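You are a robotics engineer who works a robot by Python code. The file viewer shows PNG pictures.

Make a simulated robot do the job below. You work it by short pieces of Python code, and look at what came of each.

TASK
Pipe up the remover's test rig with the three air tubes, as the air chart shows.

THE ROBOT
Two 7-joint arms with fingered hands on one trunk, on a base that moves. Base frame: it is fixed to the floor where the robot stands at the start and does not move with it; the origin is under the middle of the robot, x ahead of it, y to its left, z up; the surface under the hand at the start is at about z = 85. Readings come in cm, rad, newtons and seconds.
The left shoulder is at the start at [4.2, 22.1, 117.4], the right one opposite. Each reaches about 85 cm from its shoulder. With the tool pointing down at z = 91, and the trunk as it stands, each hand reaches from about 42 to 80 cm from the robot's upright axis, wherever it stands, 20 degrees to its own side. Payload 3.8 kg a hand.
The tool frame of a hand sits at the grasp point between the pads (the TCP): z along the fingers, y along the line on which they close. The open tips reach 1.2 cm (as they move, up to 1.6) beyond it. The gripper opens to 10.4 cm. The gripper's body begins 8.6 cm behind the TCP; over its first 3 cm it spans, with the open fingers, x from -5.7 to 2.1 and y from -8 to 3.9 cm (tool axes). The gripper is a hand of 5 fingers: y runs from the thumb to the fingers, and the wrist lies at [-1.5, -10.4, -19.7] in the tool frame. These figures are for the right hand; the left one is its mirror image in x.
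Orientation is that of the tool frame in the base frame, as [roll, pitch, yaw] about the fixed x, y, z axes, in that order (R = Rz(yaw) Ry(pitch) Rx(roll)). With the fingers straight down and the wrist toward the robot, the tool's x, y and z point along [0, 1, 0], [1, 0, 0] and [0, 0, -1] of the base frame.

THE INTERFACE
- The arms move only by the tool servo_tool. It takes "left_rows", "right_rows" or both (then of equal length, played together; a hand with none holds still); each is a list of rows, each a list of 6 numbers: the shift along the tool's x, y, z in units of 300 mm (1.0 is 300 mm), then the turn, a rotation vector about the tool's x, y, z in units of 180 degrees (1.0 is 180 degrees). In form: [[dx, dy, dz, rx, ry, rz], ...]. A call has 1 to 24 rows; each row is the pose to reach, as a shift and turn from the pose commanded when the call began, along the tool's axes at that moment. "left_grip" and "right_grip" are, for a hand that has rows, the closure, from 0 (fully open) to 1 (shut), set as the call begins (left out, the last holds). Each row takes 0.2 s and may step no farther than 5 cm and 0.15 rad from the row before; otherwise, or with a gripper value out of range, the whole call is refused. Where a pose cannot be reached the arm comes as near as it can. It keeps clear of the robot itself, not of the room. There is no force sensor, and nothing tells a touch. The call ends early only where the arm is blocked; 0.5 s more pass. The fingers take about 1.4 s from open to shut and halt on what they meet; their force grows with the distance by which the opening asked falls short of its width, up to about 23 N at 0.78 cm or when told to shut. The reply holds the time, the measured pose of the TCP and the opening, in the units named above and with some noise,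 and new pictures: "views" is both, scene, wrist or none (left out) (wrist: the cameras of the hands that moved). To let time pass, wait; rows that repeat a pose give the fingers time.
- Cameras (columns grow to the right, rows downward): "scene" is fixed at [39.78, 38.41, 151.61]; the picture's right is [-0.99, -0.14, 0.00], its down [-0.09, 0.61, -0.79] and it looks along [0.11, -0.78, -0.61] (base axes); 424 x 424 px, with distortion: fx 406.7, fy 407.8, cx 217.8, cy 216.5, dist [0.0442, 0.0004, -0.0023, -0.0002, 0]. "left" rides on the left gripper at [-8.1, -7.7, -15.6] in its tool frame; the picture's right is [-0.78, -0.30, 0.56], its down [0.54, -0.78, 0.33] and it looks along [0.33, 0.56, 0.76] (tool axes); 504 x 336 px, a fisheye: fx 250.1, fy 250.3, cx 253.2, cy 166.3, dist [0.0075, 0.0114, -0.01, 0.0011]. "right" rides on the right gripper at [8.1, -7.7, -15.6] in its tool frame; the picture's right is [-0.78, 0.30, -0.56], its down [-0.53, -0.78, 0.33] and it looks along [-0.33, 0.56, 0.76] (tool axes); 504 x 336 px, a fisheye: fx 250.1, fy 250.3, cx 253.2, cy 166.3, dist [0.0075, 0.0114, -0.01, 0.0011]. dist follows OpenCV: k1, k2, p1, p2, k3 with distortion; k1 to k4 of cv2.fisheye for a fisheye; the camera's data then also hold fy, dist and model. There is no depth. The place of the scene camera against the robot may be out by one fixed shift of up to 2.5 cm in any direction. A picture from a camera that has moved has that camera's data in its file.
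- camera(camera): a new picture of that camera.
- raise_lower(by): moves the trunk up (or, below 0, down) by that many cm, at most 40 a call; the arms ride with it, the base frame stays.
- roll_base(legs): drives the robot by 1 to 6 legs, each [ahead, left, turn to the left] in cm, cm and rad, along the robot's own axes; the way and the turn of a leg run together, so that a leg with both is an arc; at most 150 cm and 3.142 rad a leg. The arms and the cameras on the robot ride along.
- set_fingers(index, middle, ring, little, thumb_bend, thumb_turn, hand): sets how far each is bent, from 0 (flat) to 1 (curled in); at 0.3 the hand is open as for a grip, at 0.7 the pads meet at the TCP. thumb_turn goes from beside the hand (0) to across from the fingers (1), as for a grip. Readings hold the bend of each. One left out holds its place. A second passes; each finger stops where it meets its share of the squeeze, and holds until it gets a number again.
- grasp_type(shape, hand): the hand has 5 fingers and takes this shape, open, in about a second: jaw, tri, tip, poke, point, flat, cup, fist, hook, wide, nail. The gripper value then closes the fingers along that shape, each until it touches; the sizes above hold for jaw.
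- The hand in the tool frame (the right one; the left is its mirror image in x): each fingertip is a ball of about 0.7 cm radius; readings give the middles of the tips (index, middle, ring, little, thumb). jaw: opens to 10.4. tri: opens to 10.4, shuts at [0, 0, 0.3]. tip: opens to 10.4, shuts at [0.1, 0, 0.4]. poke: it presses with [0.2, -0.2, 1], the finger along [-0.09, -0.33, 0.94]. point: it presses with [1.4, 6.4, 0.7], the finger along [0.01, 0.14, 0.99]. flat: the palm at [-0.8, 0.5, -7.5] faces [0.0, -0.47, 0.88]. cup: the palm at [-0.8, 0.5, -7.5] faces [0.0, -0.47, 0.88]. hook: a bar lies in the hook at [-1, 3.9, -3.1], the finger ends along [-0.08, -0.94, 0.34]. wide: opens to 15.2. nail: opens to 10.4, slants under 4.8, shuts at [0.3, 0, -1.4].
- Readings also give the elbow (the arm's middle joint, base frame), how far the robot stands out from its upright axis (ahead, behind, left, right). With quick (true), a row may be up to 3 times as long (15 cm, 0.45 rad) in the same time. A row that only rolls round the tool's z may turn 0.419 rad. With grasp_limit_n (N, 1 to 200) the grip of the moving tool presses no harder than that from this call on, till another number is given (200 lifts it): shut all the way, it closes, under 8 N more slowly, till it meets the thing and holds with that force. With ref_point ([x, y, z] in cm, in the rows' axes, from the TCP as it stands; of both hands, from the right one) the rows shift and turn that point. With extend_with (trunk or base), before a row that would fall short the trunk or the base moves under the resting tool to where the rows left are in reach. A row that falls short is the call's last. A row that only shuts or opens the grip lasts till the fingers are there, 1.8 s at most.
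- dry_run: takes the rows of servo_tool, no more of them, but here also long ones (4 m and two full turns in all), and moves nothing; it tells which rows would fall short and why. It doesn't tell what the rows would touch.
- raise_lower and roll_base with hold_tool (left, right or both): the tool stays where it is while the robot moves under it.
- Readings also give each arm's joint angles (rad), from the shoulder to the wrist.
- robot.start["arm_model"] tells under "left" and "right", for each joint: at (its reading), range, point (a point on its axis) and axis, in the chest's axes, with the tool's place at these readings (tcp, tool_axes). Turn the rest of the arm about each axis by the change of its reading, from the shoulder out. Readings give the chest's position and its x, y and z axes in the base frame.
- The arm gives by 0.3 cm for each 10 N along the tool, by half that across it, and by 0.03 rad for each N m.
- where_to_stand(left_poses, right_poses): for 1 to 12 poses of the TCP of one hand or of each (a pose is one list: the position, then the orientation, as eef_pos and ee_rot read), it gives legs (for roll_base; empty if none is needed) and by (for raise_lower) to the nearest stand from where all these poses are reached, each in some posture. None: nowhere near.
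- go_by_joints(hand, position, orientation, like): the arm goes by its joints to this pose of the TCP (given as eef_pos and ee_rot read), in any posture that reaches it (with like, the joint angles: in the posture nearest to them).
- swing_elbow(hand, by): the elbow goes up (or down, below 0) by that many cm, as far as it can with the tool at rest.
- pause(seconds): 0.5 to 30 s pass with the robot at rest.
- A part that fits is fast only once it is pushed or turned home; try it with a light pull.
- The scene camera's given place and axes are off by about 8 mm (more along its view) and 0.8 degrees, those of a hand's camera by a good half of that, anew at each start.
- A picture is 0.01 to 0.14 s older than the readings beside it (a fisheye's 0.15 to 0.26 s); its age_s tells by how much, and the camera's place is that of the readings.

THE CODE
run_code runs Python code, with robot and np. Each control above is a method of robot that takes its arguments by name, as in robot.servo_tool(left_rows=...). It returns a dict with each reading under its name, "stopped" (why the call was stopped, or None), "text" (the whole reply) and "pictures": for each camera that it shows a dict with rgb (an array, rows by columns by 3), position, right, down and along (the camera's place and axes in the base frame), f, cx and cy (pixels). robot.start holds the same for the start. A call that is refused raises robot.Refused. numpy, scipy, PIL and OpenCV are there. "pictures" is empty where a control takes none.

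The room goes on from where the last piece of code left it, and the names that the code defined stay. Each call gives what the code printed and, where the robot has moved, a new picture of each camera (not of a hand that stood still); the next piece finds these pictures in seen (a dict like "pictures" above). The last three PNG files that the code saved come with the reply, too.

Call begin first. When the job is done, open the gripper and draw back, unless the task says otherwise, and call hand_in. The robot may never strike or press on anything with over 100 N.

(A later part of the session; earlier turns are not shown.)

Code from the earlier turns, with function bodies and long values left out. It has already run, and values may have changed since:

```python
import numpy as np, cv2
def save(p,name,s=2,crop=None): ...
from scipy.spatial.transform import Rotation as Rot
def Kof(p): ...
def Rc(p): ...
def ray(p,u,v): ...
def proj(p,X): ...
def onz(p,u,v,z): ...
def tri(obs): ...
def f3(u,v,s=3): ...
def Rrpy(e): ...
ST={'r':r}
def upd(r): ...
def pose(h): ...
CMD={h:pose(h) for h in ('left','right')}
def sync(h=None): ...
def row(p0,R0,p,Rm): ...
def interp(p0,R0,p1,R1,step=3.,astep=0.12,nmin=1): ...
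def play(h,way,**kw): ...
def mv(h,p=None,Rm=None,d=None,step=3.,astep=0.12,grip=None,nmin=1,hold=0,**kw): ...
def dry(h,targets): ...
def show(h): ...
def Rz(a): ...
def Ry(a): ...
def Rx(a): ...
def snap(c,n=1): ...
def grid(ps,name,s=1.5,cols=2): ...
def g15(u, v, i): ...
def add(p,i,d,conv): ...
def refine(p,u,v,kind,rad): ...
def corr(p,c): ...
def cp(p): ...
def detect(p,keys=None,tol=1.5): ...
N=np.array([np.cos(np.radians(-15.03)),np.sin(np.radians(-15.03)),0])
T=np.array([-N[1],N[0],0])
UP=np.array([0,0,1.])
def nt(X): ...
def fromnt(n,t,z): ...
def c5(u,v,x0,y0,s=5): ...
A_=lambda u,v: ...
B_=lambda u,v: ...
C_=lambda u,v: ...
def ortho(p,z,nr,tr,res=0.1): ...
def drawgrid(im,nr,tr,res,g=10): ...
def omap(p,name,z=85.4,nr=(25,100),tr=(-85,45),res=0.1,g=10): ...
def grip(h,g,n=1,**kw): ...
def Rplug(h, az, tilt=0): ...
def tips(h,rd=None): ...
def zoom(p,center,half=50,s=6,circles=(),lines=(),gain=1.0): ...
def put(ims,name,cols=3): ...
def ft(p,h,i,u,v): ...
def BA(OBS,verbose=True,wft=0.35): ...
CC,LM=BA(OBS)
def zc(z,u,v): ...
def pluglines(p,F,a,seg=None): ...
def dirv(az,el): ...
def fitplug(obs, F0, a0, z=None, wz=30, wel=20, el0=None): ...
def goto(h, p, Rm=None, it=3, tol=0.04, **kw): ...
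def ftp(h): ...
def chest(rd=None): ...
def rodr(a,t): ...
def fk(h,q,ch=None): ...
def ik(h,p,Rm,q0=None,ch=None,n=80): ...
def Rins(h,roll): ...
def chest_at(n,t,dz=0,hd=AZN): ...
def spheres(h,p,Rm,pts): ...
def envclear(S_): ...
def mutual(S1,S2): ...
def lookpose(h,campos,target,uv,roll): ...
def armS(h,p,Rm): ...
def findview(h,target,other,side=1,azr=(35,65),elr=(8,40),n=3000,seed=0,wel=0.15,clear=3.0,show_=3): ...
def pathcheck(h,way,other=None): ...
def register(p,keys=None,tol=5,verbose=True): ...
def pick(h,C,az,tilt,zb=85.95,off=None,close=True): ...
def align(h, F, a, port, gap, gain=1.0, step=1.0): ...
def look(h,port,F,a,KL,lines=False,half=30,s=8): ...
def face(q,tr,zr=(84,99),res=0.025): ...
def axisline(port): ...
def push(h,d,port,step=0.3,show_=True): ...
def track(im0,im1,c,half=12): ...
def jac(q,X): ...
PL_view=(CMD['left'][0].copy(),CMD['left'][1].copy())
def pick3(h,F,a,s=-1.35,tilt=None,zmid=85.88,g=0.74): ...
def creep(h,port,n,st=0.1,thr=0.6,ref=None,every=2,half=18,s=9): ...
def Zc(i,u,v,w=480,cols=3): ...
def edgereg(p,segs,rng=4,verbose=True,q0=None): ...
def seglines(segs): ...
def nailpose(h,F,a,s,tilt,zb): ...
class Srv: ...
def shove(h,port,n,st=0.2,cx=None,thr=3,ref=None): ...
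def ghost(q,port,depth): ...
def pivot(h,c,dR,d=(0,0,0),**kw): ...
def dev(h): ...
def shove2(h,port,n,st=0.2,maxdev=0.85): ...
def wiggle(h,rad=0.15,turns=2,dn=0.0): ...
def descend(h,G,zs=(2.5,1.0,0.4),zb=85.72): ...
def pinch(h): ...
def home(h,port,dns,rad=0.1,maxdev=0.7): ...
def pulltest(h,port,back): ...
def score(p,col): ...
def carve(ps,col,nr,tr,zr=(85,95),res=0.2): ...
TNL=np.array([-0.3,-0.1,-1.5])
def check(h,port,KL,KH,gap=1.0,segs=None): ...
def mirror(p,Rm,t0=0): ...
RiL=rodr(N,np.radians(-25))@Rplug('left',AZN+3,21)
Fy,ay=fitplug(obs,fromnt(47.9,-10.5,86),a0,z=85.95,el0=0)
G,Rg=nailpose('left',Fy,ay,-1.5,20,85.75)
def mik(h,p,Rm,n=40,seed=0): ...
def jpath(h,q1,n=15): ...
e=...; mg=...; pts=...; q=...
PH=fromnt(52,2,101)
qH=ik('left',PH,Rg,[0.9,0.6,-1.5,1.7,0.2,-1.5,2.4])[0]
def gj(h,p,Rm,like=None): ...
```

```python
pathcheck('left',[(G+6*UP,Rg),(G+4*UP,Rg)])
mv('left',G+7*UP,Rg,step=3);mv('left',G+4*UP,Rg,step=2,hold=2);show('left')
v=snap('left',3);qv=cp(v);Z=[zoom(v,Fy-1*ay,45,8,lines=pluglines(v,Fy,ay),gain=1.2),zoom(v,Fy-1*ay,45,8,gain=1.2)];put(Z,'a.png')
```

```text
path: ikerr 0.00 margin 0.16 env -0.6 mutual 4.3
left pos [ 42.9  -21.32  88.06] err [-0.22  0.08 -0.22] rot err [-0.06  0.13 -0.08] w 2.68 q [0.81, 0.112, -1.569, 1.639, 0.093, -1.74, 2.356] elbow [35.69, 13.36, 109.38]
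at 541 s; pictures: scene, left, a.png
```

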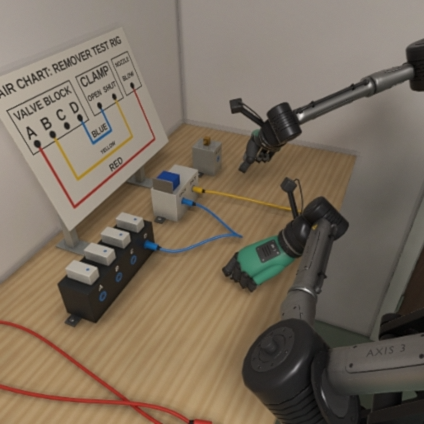

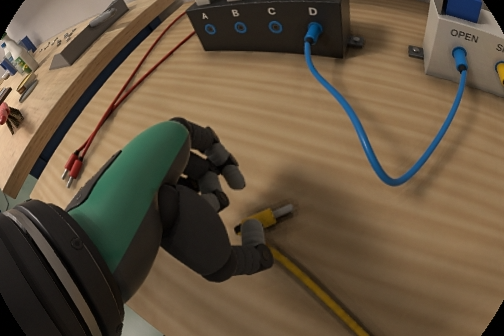

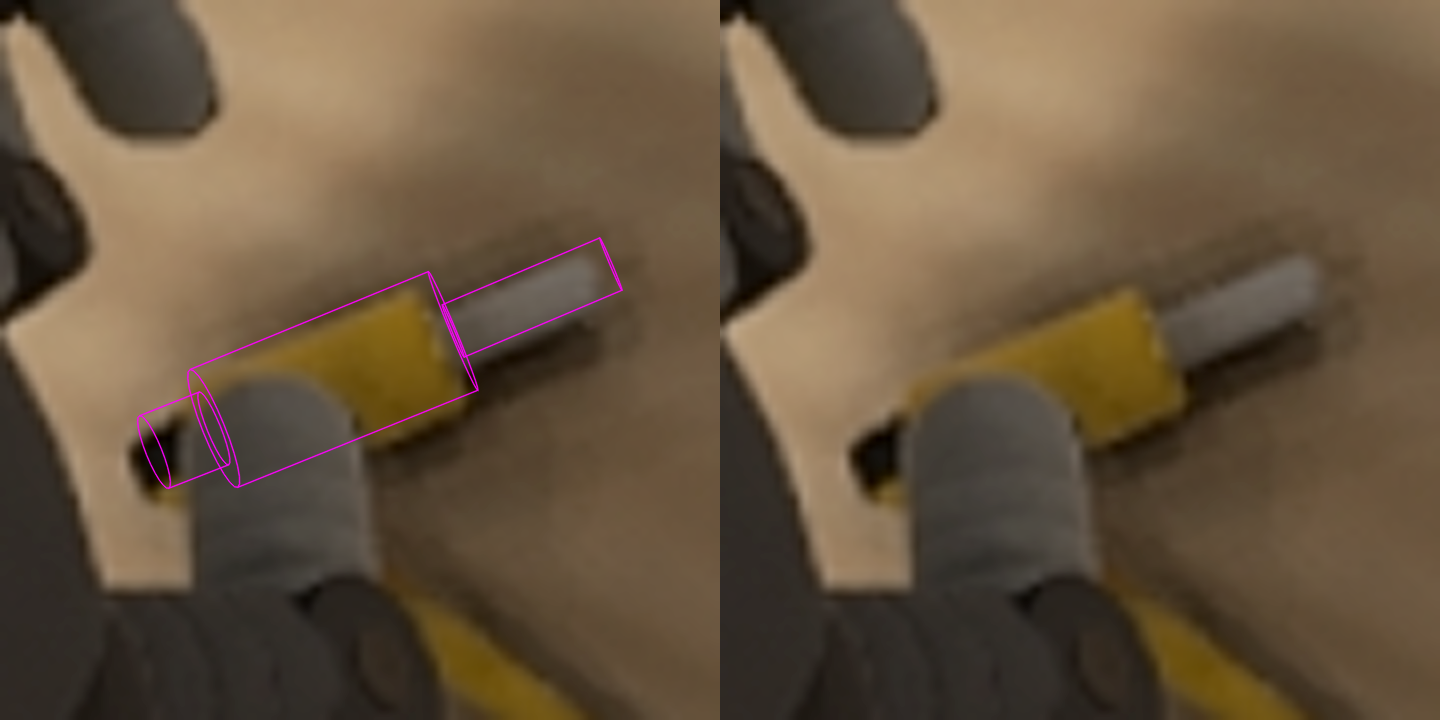

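```python
obs=[(v,1.8,*zc(Z[1],1316-720,276)),(v,0,*zc(Z[1],1162-720,346)),(v,-3.5,*zc(Z[1],860-720,468))]
Fy,ay=fitplug(obs,Fy,ay,z=85.92,el0=0)
lat=np.cross(UP,ay)
for u,w in [(445,640),(540,705)]:
    X=onz(qv,*zc(Z[1],u,w),85.55);print('tube s,lat',(X-Fy)@ay,(X-Fy)@lat)
X=onz(qv,330,305,85.55);print('tube s,lat',(X-Fy)@ay,(X-Fy)@lat)
G,Rg=nailpose('left',Fy,ay,-1.55,20,85.75)
for tp in np.array(ST['r']['left_fingertips'])[[0,4]]:
    X=G+Rg@tp;print('tip s,lat,z',(X-Fy)@ay,(X-Fy)@lat,X[2])
```

```text
F [ 43.45 -22.43  85.92] nt [ 47.78 -10.39  85.92] az,el [-61.89   0.21] res [ 0.26  0.05 -0.14 -0.2  -0.13  0.13]
tube s,lat -1.097791822454527 -2.8962474250626293
tube s,lat -0.43833672240155985 -3.902679358113065
tube s,lat 1.4509689448157186 -8.650796925491868
tip s,lat,z -1.542326613141017 2.0999860916856345 85.66798418747061
tip s,lat,z -1.406461645122865 -2.1999854293849497 85.67485910127151
at 541 s; pictures: none, as the robot has not moved
```

```python
G,Rg=nailpose('left',Fy,ay,-0.65,20,85.75);G=G+0.3*lat
mv('left',G+3.5*UP,Rg,hold=1)
ok=descend('left',G,zb=85.74)
v1=snap('left',2);Z=[zoom(v1,Fy-1*ay,45,8,lines=pluglines(v1,Fy,ay),gain=1.4),zoom(v1,Fy-1*ay,45,8,gain=1.4)];put(Z,'a.png')
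```

```text
2.5 [ 48.96  -8.32  88.21  45.91 -11.36  88.23] [-0.14 -0.04  0.05]
1.0 [ 49.09  -8.31  86.55  46.05 -11.36  86.57] [-0.   -0.03 -0.11]
0.4 [ 49.02  -8.33  86.08  45.97 -11.37  86.1 ] [-0.07 -0.05  0.02]
[ 49.    -8.35  85.96  45.95 -11.38  85.98] [-0.1  -0.07  0.25]
w 2.69 tips [-0.23  2.   -1.39  0.87 -0.46 -4.7  -0.36 -2.3  -1.35] bend [0.71, 0.93, 0.95, 0.96, 0.5, 1.0]
at 545 s; pictures: scene, left, a.png
```

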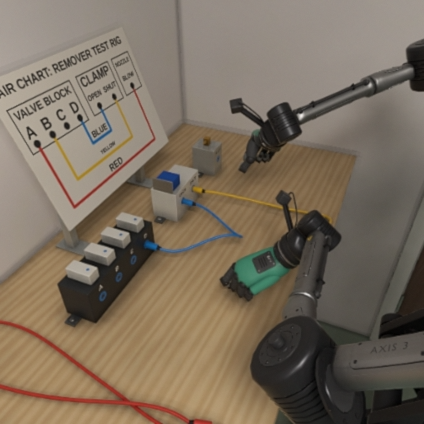

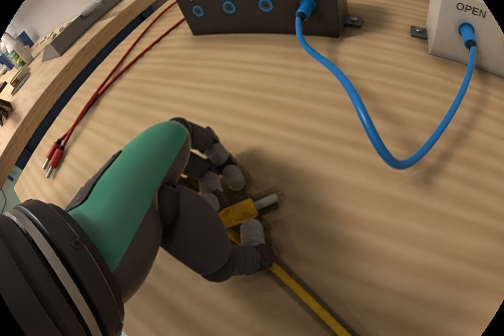

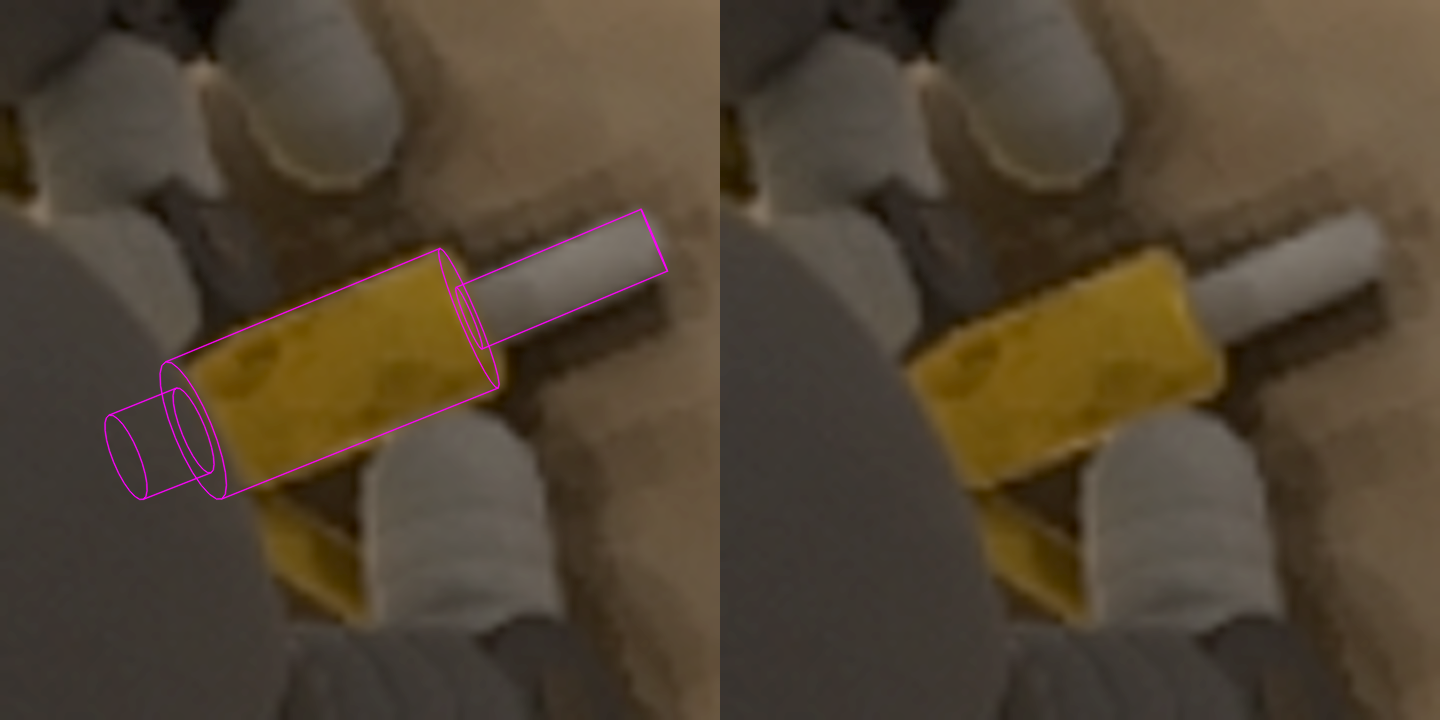

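```python
cB_=Fy-3.5*ay
P,Rt=CMD['left'];print(dry('left',[(cB_+Rz(55)@(P-cB_)+0.5*UP,Rz(55)@Rt)]))
grip('left',1.0,4,grasp_limit_n=8);ftp('left')
mv('left',d=0.6*UP,hold=1);ftp('left')
for i in range(3): pivot('left',cB_,Rz(55/3),astep=0.1)
show('left');ftp('left')
Fy2=cB_+Rz(55)@(Fy-cB_)+0.4*UP;ay2=Rz(55)@ay
v1=snap('left',2);Z=[zoom(v1,Fy2-1*ay2,45,8,lines=pluglines(v1,Fy2,ay2),gain=1.4),zoom(v1,Fy2-1*ay2,45,8,gain=1.4)];put(Z,'a.png')
```

```text
every row is in reach
left fingertips at the last pose, as now bent (base frame): [[44.9, -17.3, 86.2], [42.4, -19.4, 88.9], [40.6, -19.5, 89.2], [39.3, -19.4, 89.4], [44.4, -21.5, 86.4]]
w 0.67 tips [-0.4   0.92 -1.29  0.98 -0.38 -5.73 -0.33 -1.38 -1.51] bend [0.75, 1.0, 1.0, 1.0, 0.5, 1.0]
w 0.62 tips [-0.4   0.92 -1.29  0.89 -0.3  -5.79 -0.33 -1.38 -1.51] bend [0.75, 1.0, 1.0, 1.0, 0.5, 1.0]
left pos [ 44.9  -19.33  84.88] err [-0.04 -0.01 -0.05] rot err [ 0.18 -0.13 -0.  ] w 0.61 q [0.782, -0.284, -1.405, 0.927, 0.274, -1.986, 2.995] elbow [31.09, 3.04, 110.81]
w 0.61 tips [-0.4   0.92 -1.29  0.89 -0.3  -5.79 -0.33 -1.38 -1.51] bend [0.75, 1.0, 1.0, 1.0, 0.5, 1.0]
at 552 s; pictures: scene, left, a.png
```

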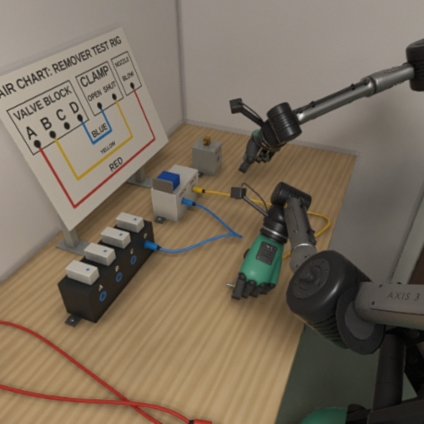

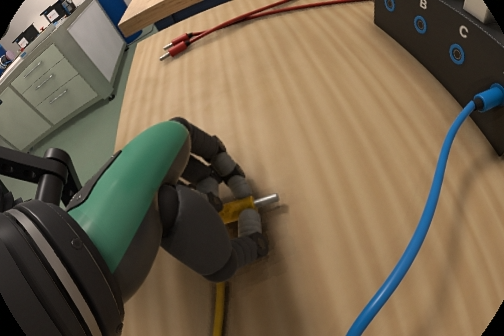

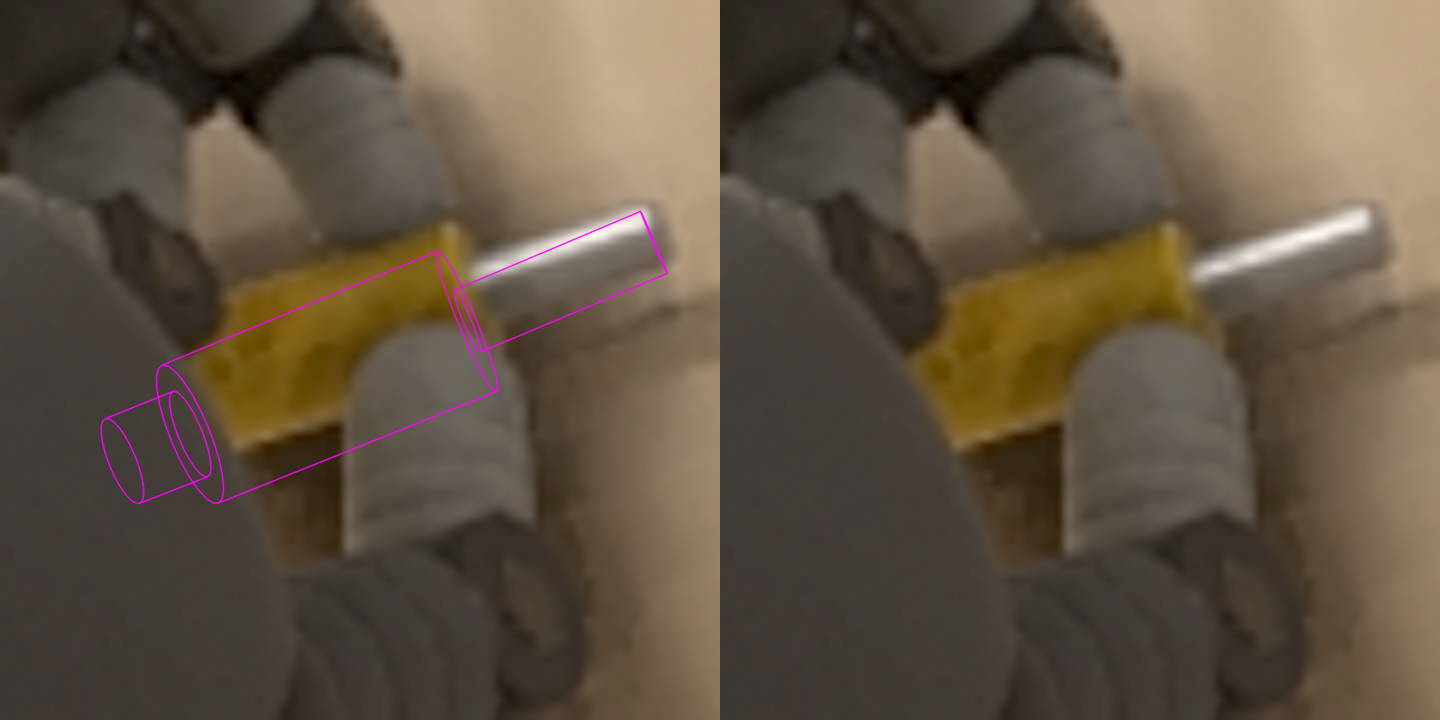

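```python
pivot('left',cB_,Rz(-14),astep=0.1);mv('left',d=-0.45*UP,hold=1);show('left');print(nt(tips('left')[[0,4]]))
grip('left',0.74,3,grasp_limit_n=200);ftp('left')
Fy2=cB_+Rz(41)@(Fy-cB_);ay2=Rz(41)@ay
v1=snap('left',2);Z=[zoom(v1,Fy2-1*ay2,45,8,lines=pluglines(v1,Fy2,ay2),gain=1.4),zoom(v1,Fy2-1*ay2,45,8,gain=1.4)];put(Z,'a.png')
```

```text
left pos [ 44.79 -20.04  84.38] err [-0.07  0.04 -0.1 ] rot err [ 0.17  0.06 -0.12] w 0.62 q [0.803, -0.199, -1.515, 1.087, 0.272, -1.929, 2.869] elbow [32.33, 5.14, 110.11]
[[48.49 -6.82 85.73]
 [48.11 -9.09 85.91]]
w 2.8 tips [-0.19  2.1  -1.46  0.89 -0.44 -4.74 -0.18 -2.17 -1.53] bend [0.71, 0.93, 0.95, 0.96, 0.5, 1.0]
at 555 s; pictures: scene, left, a.png
```

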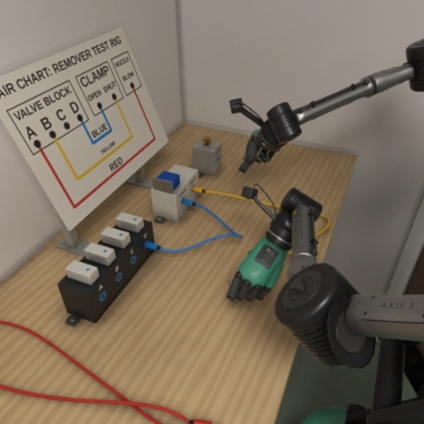

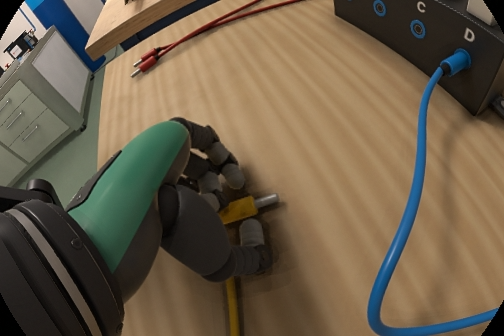

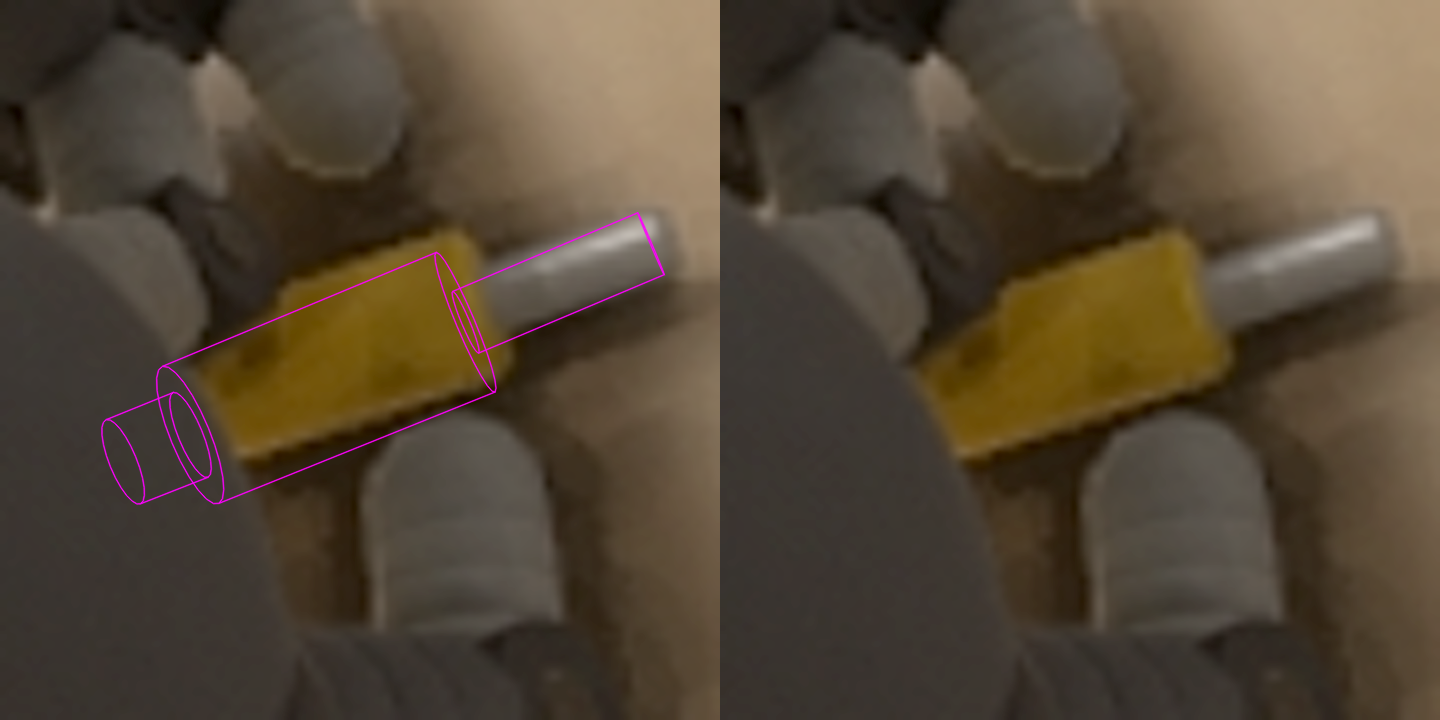

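```python
obs=[(v1,1.8,*zc(Z[1],1392-720,240)),(v1,0,*zc(Z[1],1208-720,298))]
Fy,ay=fitplug(obs,Fy2,ay2,z=85.92,el0=0)
G,Rg=nailpose('left',Fy,ay,-1.6,20,85.75);print(nt(G-CMD['left'][0]))
mv('left',d=0.5*UP,hold=1);mv('left',G+0.6*UP,Rg,hold=1)
descend('left',G,zs=(0.4,),zb=85.72)
v1=snap('left',2);Z=[zoom(v1,Fy-1*ay,45,8,lines=pluglines(v1,Fy,ay),gain=1.4)]
pinch('left')
v2=snap('left',2);Z.append(zoom(v2,Fy-1*ay,45,8,lines=pluglines(v2,Fy,ay),gain=1.4));put(Z,'a.png')
```

```text
F [ 45.33 -20.54  85.92] nt [49.11 -8.08 85.92] az,el [-27.09   0.1 ] res [ 0.46 -0.13 -0.47  0.11]
[-0.7   0.05 -0.2 ]
0.4 [47.96 -5.44 86.08 47.02 -9.61 86.14] [-0.    0.14 -0.04]
[47.91 -5.5  85.73 46.99 -9.67 85.8 ] [-0.04  0.08  0.  ]
w 2.8 tips [-0.19  2.1  -1.46  0.89 -0.24 -4.72 -0.18 -2.17 -1.53] bend [0.71, 0.93, 0.95, 0.96, 0.5, 1.0]
w 0.95 tips [-0.32  1.04 -1.39  0.84 -0.36 -4.96 -0.28 -1.41 -1.62] bend [0.75, 0.95, 0.97, 0.98, 0.5, 1.0]
w 0.65 tips [-1.08  0.86 -1.43  0.78 -0.19 -5.88 -0.12 -1.31 -1.65] bend [0.75, 1.0, 1.0, 1.0, 0.5, 1.0]
at 560 s; pictures: scene, left, a.png
```

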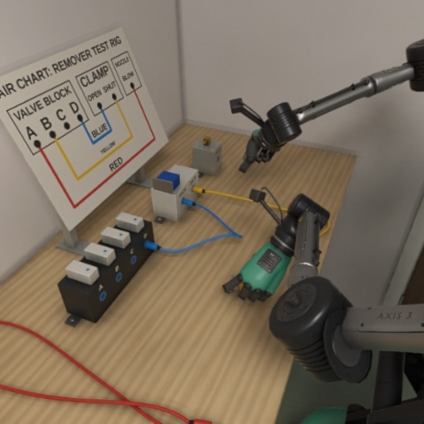

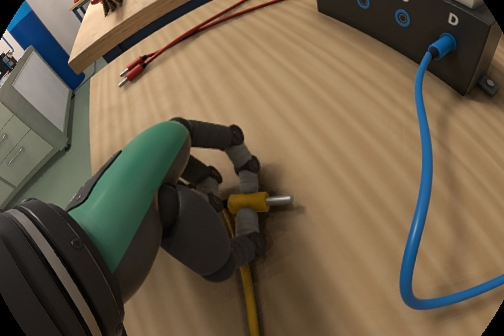

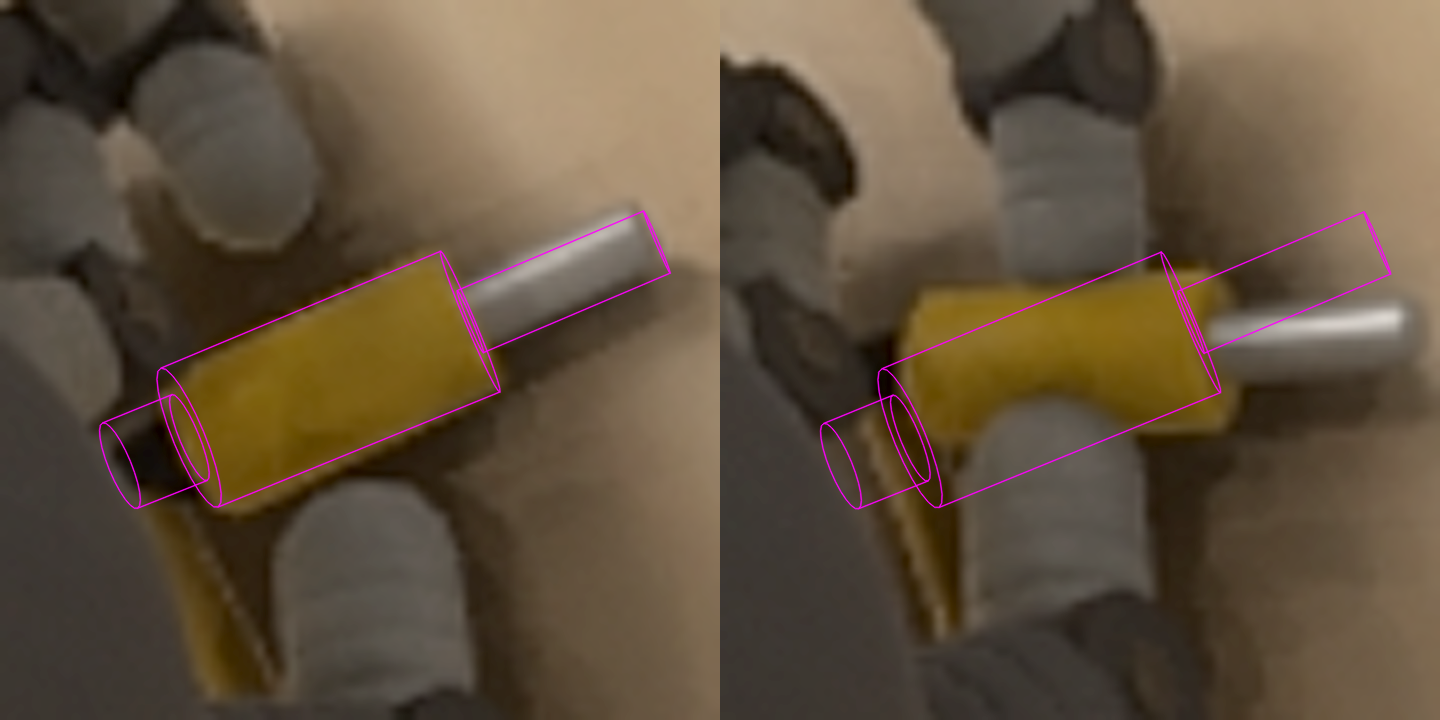

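```python
mv('left',d=0.3*UP,hold=1);cB2=Fy-3.3*ay;pivot('left',cB2,Rz(17),astep=0.08);mv('left',d=-0.2*UP,hold=1);show('left');ftp('left')
grip('left',0.74,3);ftp('left')
Fy2=cB2+Rz(17)@(Fy-cB2);ay2=Rz(17)@ay
v1=snap('left',2);Z=[zoom(v1,Fy2-1*ay2,45,8,lines=pluglines(v1,Fy2,ay2),gain=1.4),zoom(v1,Fy2-1*ay2,45,8,gain=1.4)];put(Z,'a.png')
```

```text
left pos [ 44.43 -19.43  84.48] err [ 0.08 -0.14  0.08] rot err [-0.02  0.07 -0.1 ] w 0.59 q [0.778, -0.258, -1.443, 0.979, 0.281, -1.977, 2.983] elbow [31.22, 3.7, 110.17]
w 0.59 tips [-0.36  1.   -1.32  0.78 -0.19 -5.88 -0.12 -1.3  -1.53] bend [0.74, 1.0, 1.0, 1.0, 0.5, 1.0]
w 2.77 tips [-0.19  2.08 -1.45  0.77 -0.45 -4.83 -0.2  -2.08 -1.55] bend [0.71, 0.93, 0.95, 0.97, 0.5, 1.0]
at 565 s; pictures: scene, left, a.png
```

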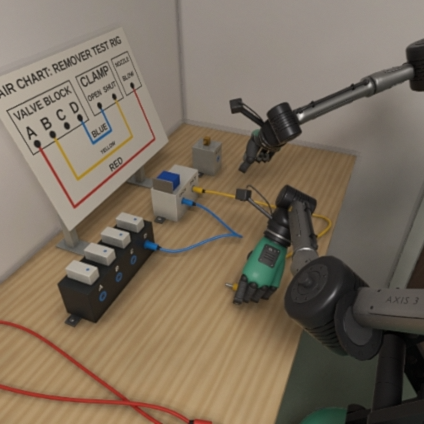

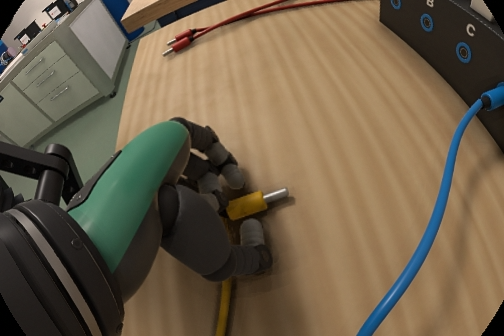

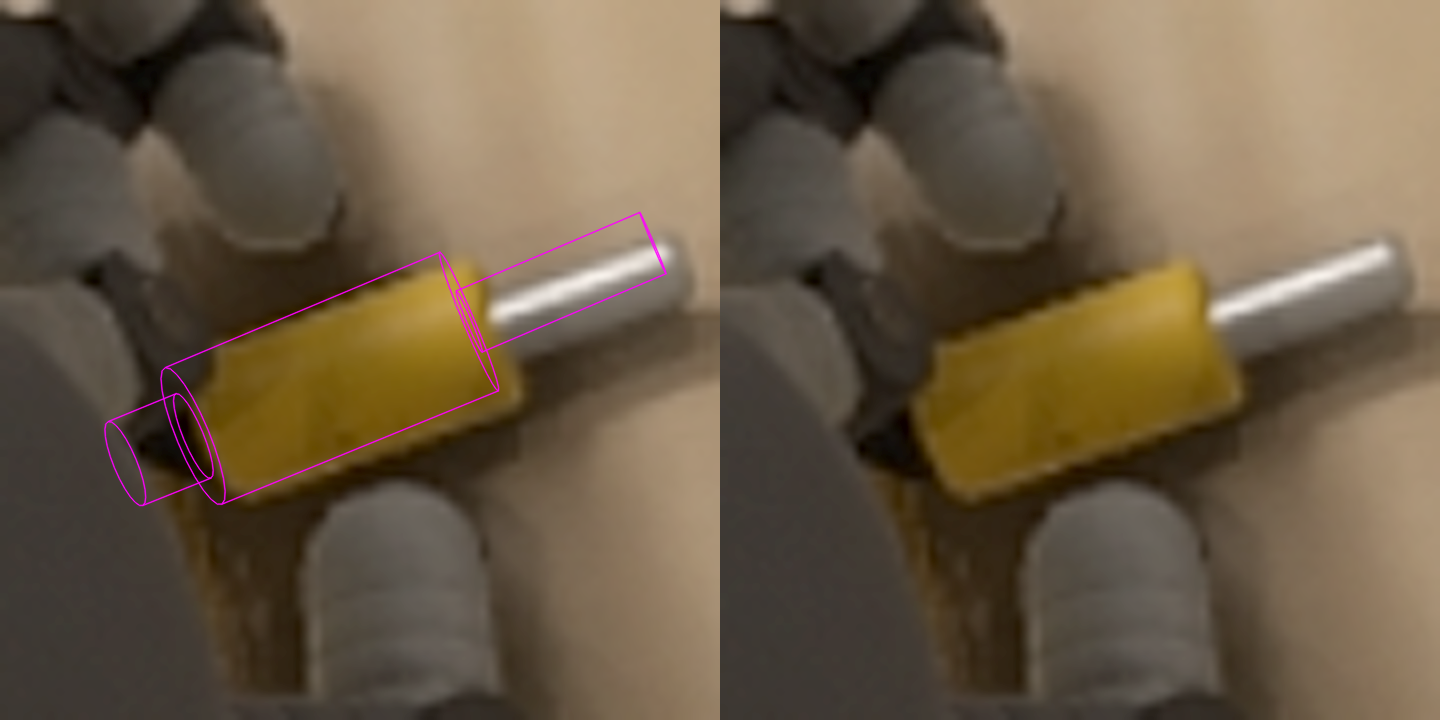

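```python
obs=[(v1,1.8,*zc(Z[1],1406-720,266)),(v1,0,*zc(Z[1],1220-720,330))]
Fy,ay=fitplug(obs,Fy2,ay2,z=85.92,el0=0)
G,Rg=nailpose('left',Fy,ay,-1.6,20,85.75);print(nt(G-CMD['left'][0]))
mv('left',G+0.4*UP,Rg,hold=1)
descend('left',G,zs=(),zb=85.72)
grip('left',1.0,5,grasp_limit_n=8);ftp('left')
mv('left',d=1.0*UP,step=0.5,hold=1);ftp('left')
v1=snap('left',2);Z=[zoom(v1,(250,205),45,8,gain=1.4)]
grip('left',1.0,3,grasp_limit_n=200);ftp('left');grip('left',1.0,5);ftp('left')
v2=snap('left',2);Z.append(zoom(v2,(250,205),45,8,gain=1.4));put(Z,'a.png')
```

```text
F [ 45.82 -19.85  85.92] nt [49.4  -7.29 85.92] az,el [-14.71  -0.  ] res [ 0.26 -0.09 -0.27  0.08]
[ 0.23 -0.08 -0.11]
[47.78 -5.16 85.85 47.78 -9.32 85.95] [ 0.04 -0.04  0.19]
w 2.76 tips [-0.19  2.08 -1.45  0.79 -0.43 -4.68 -0.2  -2.08 -1.55] bend [0.71, 0.93, 0.95, 0.96, 0.5, 1.0]
w 0.81 tips [-0.28  1.01 -1.27  0.94 -0.42 -5.62 -0.24 -1.34 -1.5 ] bend [0.74, 0.99, 1.0, 1.0, 0.5, 1.0]
w 0.75 tips [-0.28  1.01 -1.27  0.91 -0.29 -5.85 -0.24 -1.34 -1.5 ] bend [0.74, 1.0, 1.0, 1.0, 0.5, 1.0]
w 0.58 tips [-0.4   0.82 -1.47  0.8  -0.24 -5.94 -0.15 -1.29 -1.48] bend [0.75, 1.0, 1.0, 1.0, 0.5, 1.0]
w 0.58 tips [-0.4   0.82 -1.47  0.8  -0.24 -5.94 -0.15 -1.29 -1.48] bend [0.75, 1.0, 1.0, 1.0, 0.5, 1.0]
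at 571 s; pictures: scene, left, a.png
```

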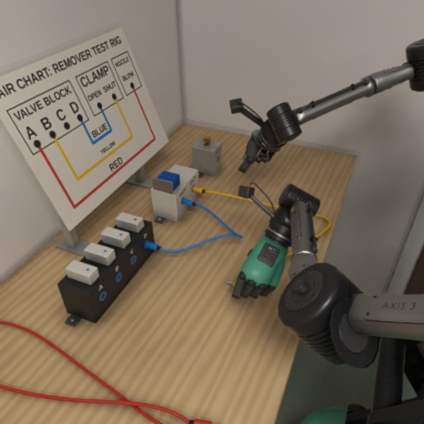

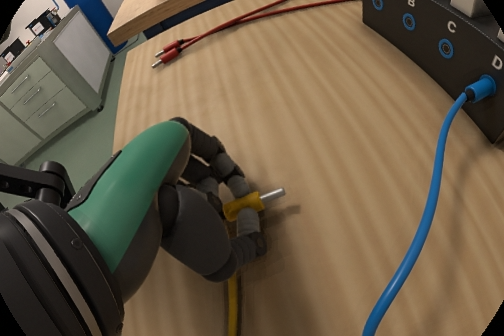

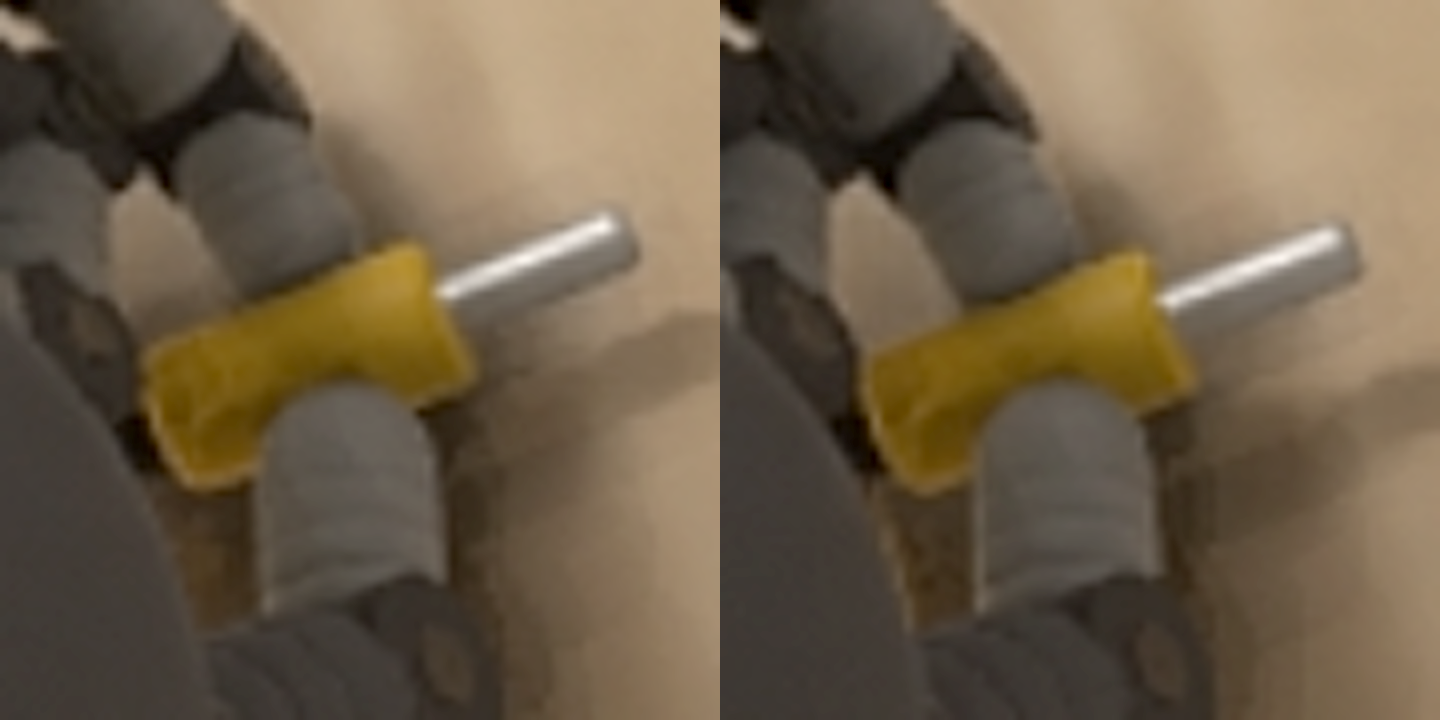

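```python
Pm=fromnt(56,1,90)-RiL@TNL;Pp=LM['B']-6.5*N-RiL@TNL
pathcheck('left',[(Pm,RiL),(Pp,RiL)]);print(dry('left',[(CMD['left'][0]+2*UP+1*T,Rz(-4)@CMD['left'][1]),(Pm,RiL),(Pp,RiL),(Pp+5.3*N,RiL)]))
mv('left',d=2*UP+1*T,Rm=Rz(-4)@CMD['left'][1],step=1);mv('left',Pm,RiL,step=1.5,astep=0.08);mv('left',Pp,RiL,step=1.5,hold=1);show('left');ftp('left')
P,Ro,pts,_=fk('left',ST['r']['left_joint angles']);SL=spheres('left',P,Ro,pts)
pv,Rv=mirror(PL_view[0]+1.5*N+(26+1.5)*T+1.5*UP,PL_view[1]);pv=pv+(LM['B']@T)*T
print(nt(CMD['right'][0]),nt(CMD['right'][1][:,2]));mik('right',pv,Rv)
pathcheck('right',[(fromnt(60,-36,106),CMD['right'][1]),(pv-12*T+3*UP-4*N,Rv),(pv,Rv)])
```

```text
path: ikerr 0.00 margin 0.06 env -2.5 mutual 6.5
every row is in reach
left fingertips at the last pose, as now bent (base frame): [[67.7, -14.5, 89.1], [65.2, -13.3, 93.0], [63.4, -13.2, 93.2], [62.1, -13.0, 93.3], [67.1, -16.4, 90.1]]
left pos [ 62.58 -14.52  88.08] err [ 0.16 -0.02 -0.12] rot err [0.08 0.11 0.01] w 0.58 q [0.972, 0.168, -1.253, 1.143, 0.581, -1.524, 2.742] elbow [39.59, 14.06, 113.69]
w 0.58 tips [-0.4   0.82 -1.47  0.8  -0.24 -5.94 -0.15 -1.29 -1.48] bend [0.75, 1.0, 1.0, 1.0, 0.5, 1.0]
[ 58. -36.  97.] [ 0.42  0.07 -0.91]
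  mg 1.11 [ 0.73  0.71 -1.03  1.22  0.26  0.77 -0.2 ] elbow [ 26.28 -39.46 112.88]
  mg 0.86 [ 0.46  0.46 -0.43  1.22 -0.51  0.81  0.22] elbow [ 23.46 -34.16 106.91]
  mg 0.59 [ 0.39  0.19 -0.04  1.22 -1.05  0.99  0.45] elbow [ 22.85 -27.6  104.25]
  mg 0.42 [ 1.27  0.74 -1.95  1.22 -2.07 -1.    2.58] elbow [ 31.49 -40.12 121.58]
  mg 0.39 [ 0.41 -0.02  0.23  1.22  1.78 -1.16 -2.61] elbow [ 23.51 -22.53 104.03]
path: ikerr 0.00 margin 0.21 env 4.0 mutual 7.5
at 575 s; pictures: scene, left
```

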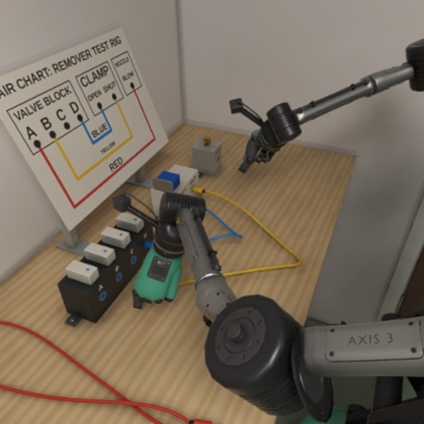

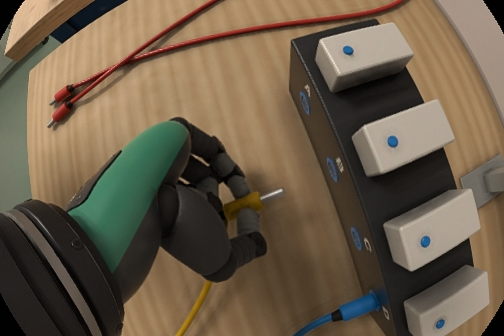

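```python
print(dry('right',[(fromnt(60,-36,106),CMD['right'][1]),(pv-12*T+3*UP-4*N,Rv),(pv,Rv)]))
mv('right',fromnt(60,-36,106),step=4);r=mv('right',pv-12*T+3*UP-4*N,Rv,step=3,astep=0.12)
if not r.get('bad'): mv('right',pv,Rv,step=2,hold=2)
show('right')
vr=snap('right',3);vl=snap('left',3);qr=register(vr,['A','B','C','vA','vB','vC','vD']);ql=register(vl,['A','B','C','vA','vB','vC','vD'])
c=LM['B']-4.5*N
Z=[zoom(qr,c,45,8,gain=1.4),zoom(ql,c,60,6,gain=1.3)];put(Z,'a.png')
```

```text
every row is in reach
right fingertips at the last pose, as now bent (base frame): [[63.2, -29.1, 106.6], [60.3, -32.2, 106.4], [59.9, -33.5, 107.5], [59.4, -34.4, 108.4], [63.4, -32.3, 104.2]]
right pos [ 64.81 -30.57 105.45] err [0.14 0.04 0.24] rot err [0.02 0.11 0.08] w 2.56 q [1.258, 0.756, -1.908, 1.234, -2.1, -0.976, 2.592] elbow [19.39, -47.15, 121.25]
reg right {'A': (-0.3, -0.1), 'B': (-0.3, 0.1), 'C': (0.4, -0.1), 'vA': (0.4, 0.1), 'vB': (0.1, 0.1), 'vC': (-0.0, 0.1), 'vD': (-0.1, -0.1)} shift nt [ 0.21  0.07 -0.05] rot [-0.33 -0.06  0.08]
reg left {'A': (0.0, 0.1), 'B': (0.0, -0.0), 'C': (-0.3, -0.2), 'vA': (-0.1, -0.0), 'vB': (0.1, 0.0), 'vC': (0.1, 0.0)} shift nt [-0.12 -0.12  0.07] rot [ 0.08 -0.24  0.09]
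at 584 s; pictures: scene, right, a.png
```

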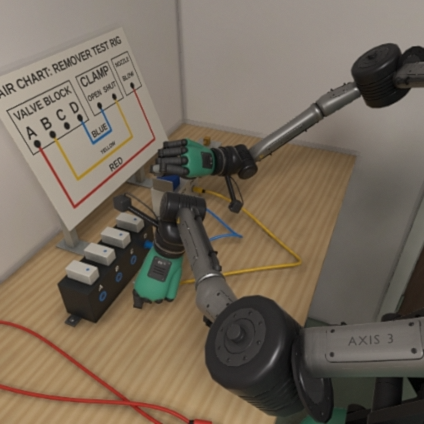

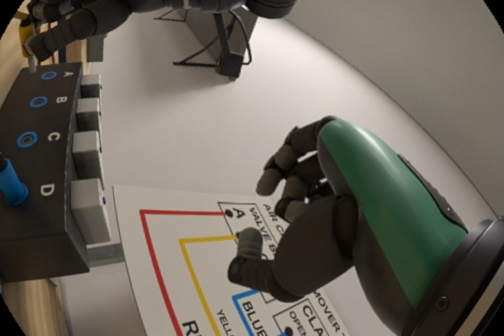

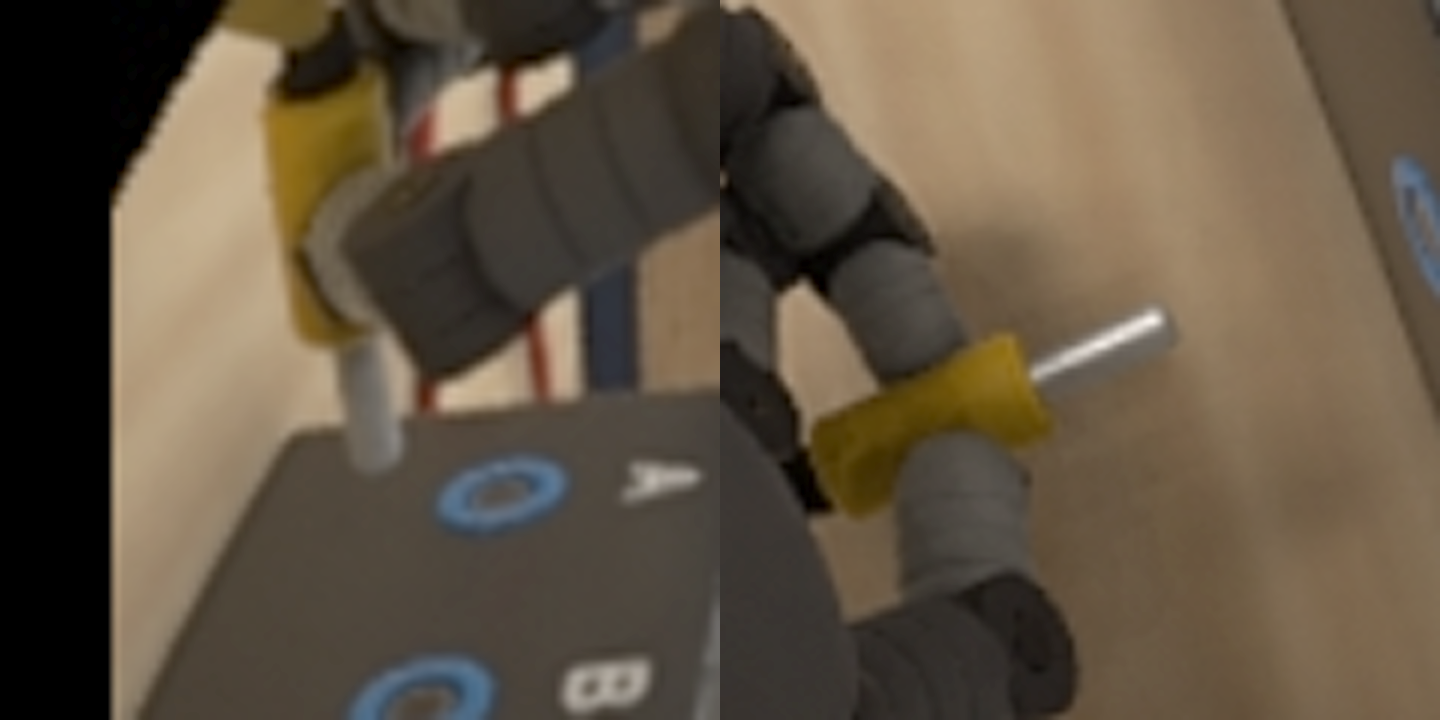

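```python
obs=[(qr,1.8,*zc(Z[0],377,460)),(qr,-2.75,*zc(Z[0],322,92)),(qr,0,*zc(Z[0],352,325)),(ql,1.8,*zc(Z[1],1172-720,325)),(ql,0,*zc(Z[1],1034-720,385)),(ql,-2.75,*zc(Z[1],832-720,472))]
F,a=fitplug(obs,LM['B']-5*N,N)
Z2=[zoom(qr,c,45,8,gain=1.4,lines=pluglines(qr,F,a)),zoom(ql,c,60,6,gain=1.3,lines=pluglines(ql,F,a))];put(Z2,'b.png')
print(nt(F+1.8*a-LM['B']),np.degrees(nt(a)))
```

```text
F [ 63.65 -14.39  89.53] nt [65.21  2.61 89.53] az,el [-10.94   1.68] res [ 0.05  0.26 -0.16 -0.81 -0.03 -0.54  0.43 -0.27  0.49 -0.04  0.02  0.26]
[-3.29  0.02 -0.03] [57.13  4.09  1.68]
at 584 s; pictures: b.png
```

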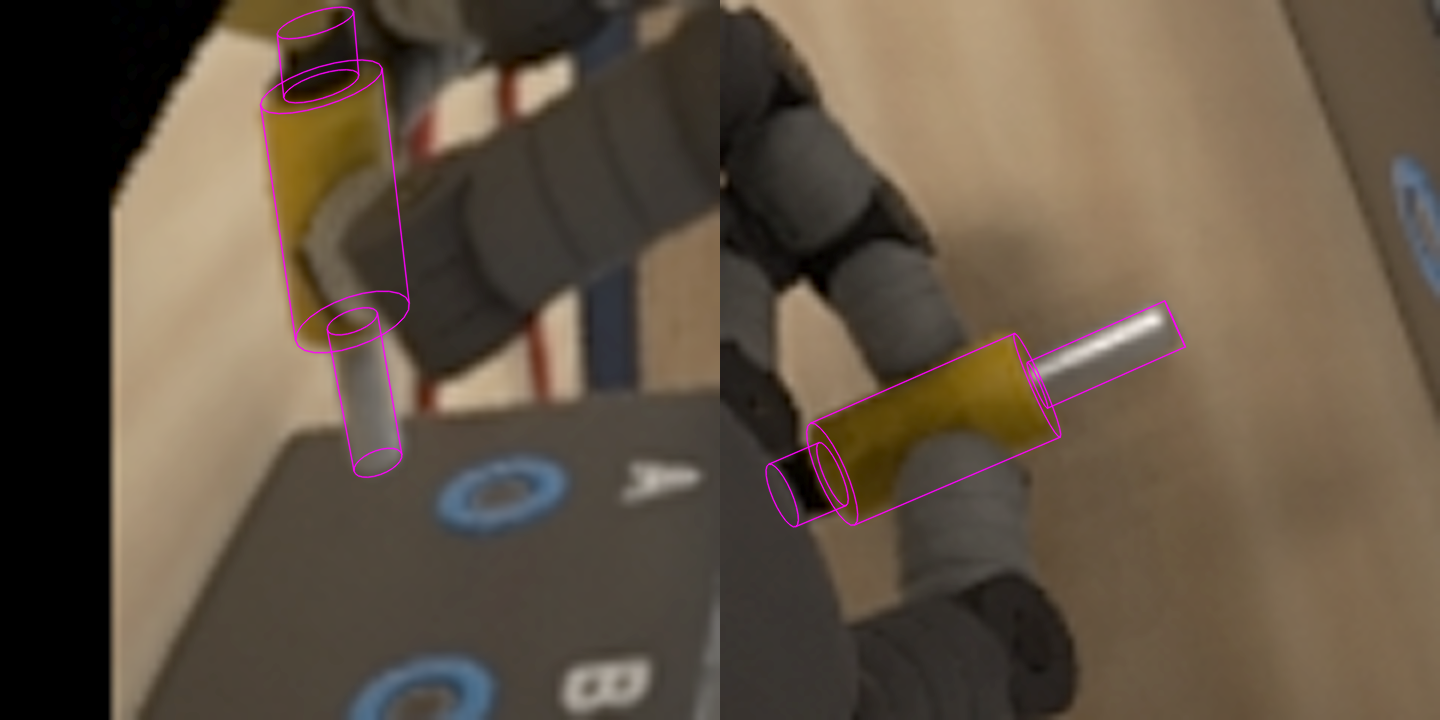

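```python
KB=['A','B','C','vA','vB','vC','vD']
F,a=align('left',F,a,LM['B'],1.0)
qo,qh,Z=check('left',LM['B'],KB,KB,1.0);ftp('left');show('left')
```

```text
tip off (n,t,z) [-3.29  0.02 -0.03] dir [4.09 1.68]
expected tip off [-1.    0.01  0.31]
reg right {'A': (-2.8, 1.3), 'B': (-0.6, 0.1), 'C': (0.1, -0.4), 'vA': (0.3, -0.4), 'vB': (0.0, 0.2), 'vC': (-0.1, 0.4), 'vD': (-0.0, -0.1)} shift nt [ 0.13  0.05 -0.07] rot [-0.34  0.09  0.01]
reg left {'vA': (-0.0, -0.1), 'vB': (0.1, 0.1), 'vC': (-0.0, -0.0)} shift nt [-0.12 -0.2   0.05] rot [ 0.12 -0.06  0.07]
w 0.57 tips [-0.4   0.86 -1.22  0.8  -0.24 -5.94 -0.47 -1.29 -1.55] bend [0.75, 1.0, 1.0, 1.0, 0.5, 1.0]
left pos [ 64.73 -14.91  88.53] err [ 0.12 -0.01  0.22] rot err [ 0.05 -0.11  0.35] w 0.57 q [1.012, 0.127, -1.234, 1.014, 0.618, -1.471, 2.599] elbow [39.87, 12.95, 114.77]
at 585 s; pictures: scene, left, a.png
```

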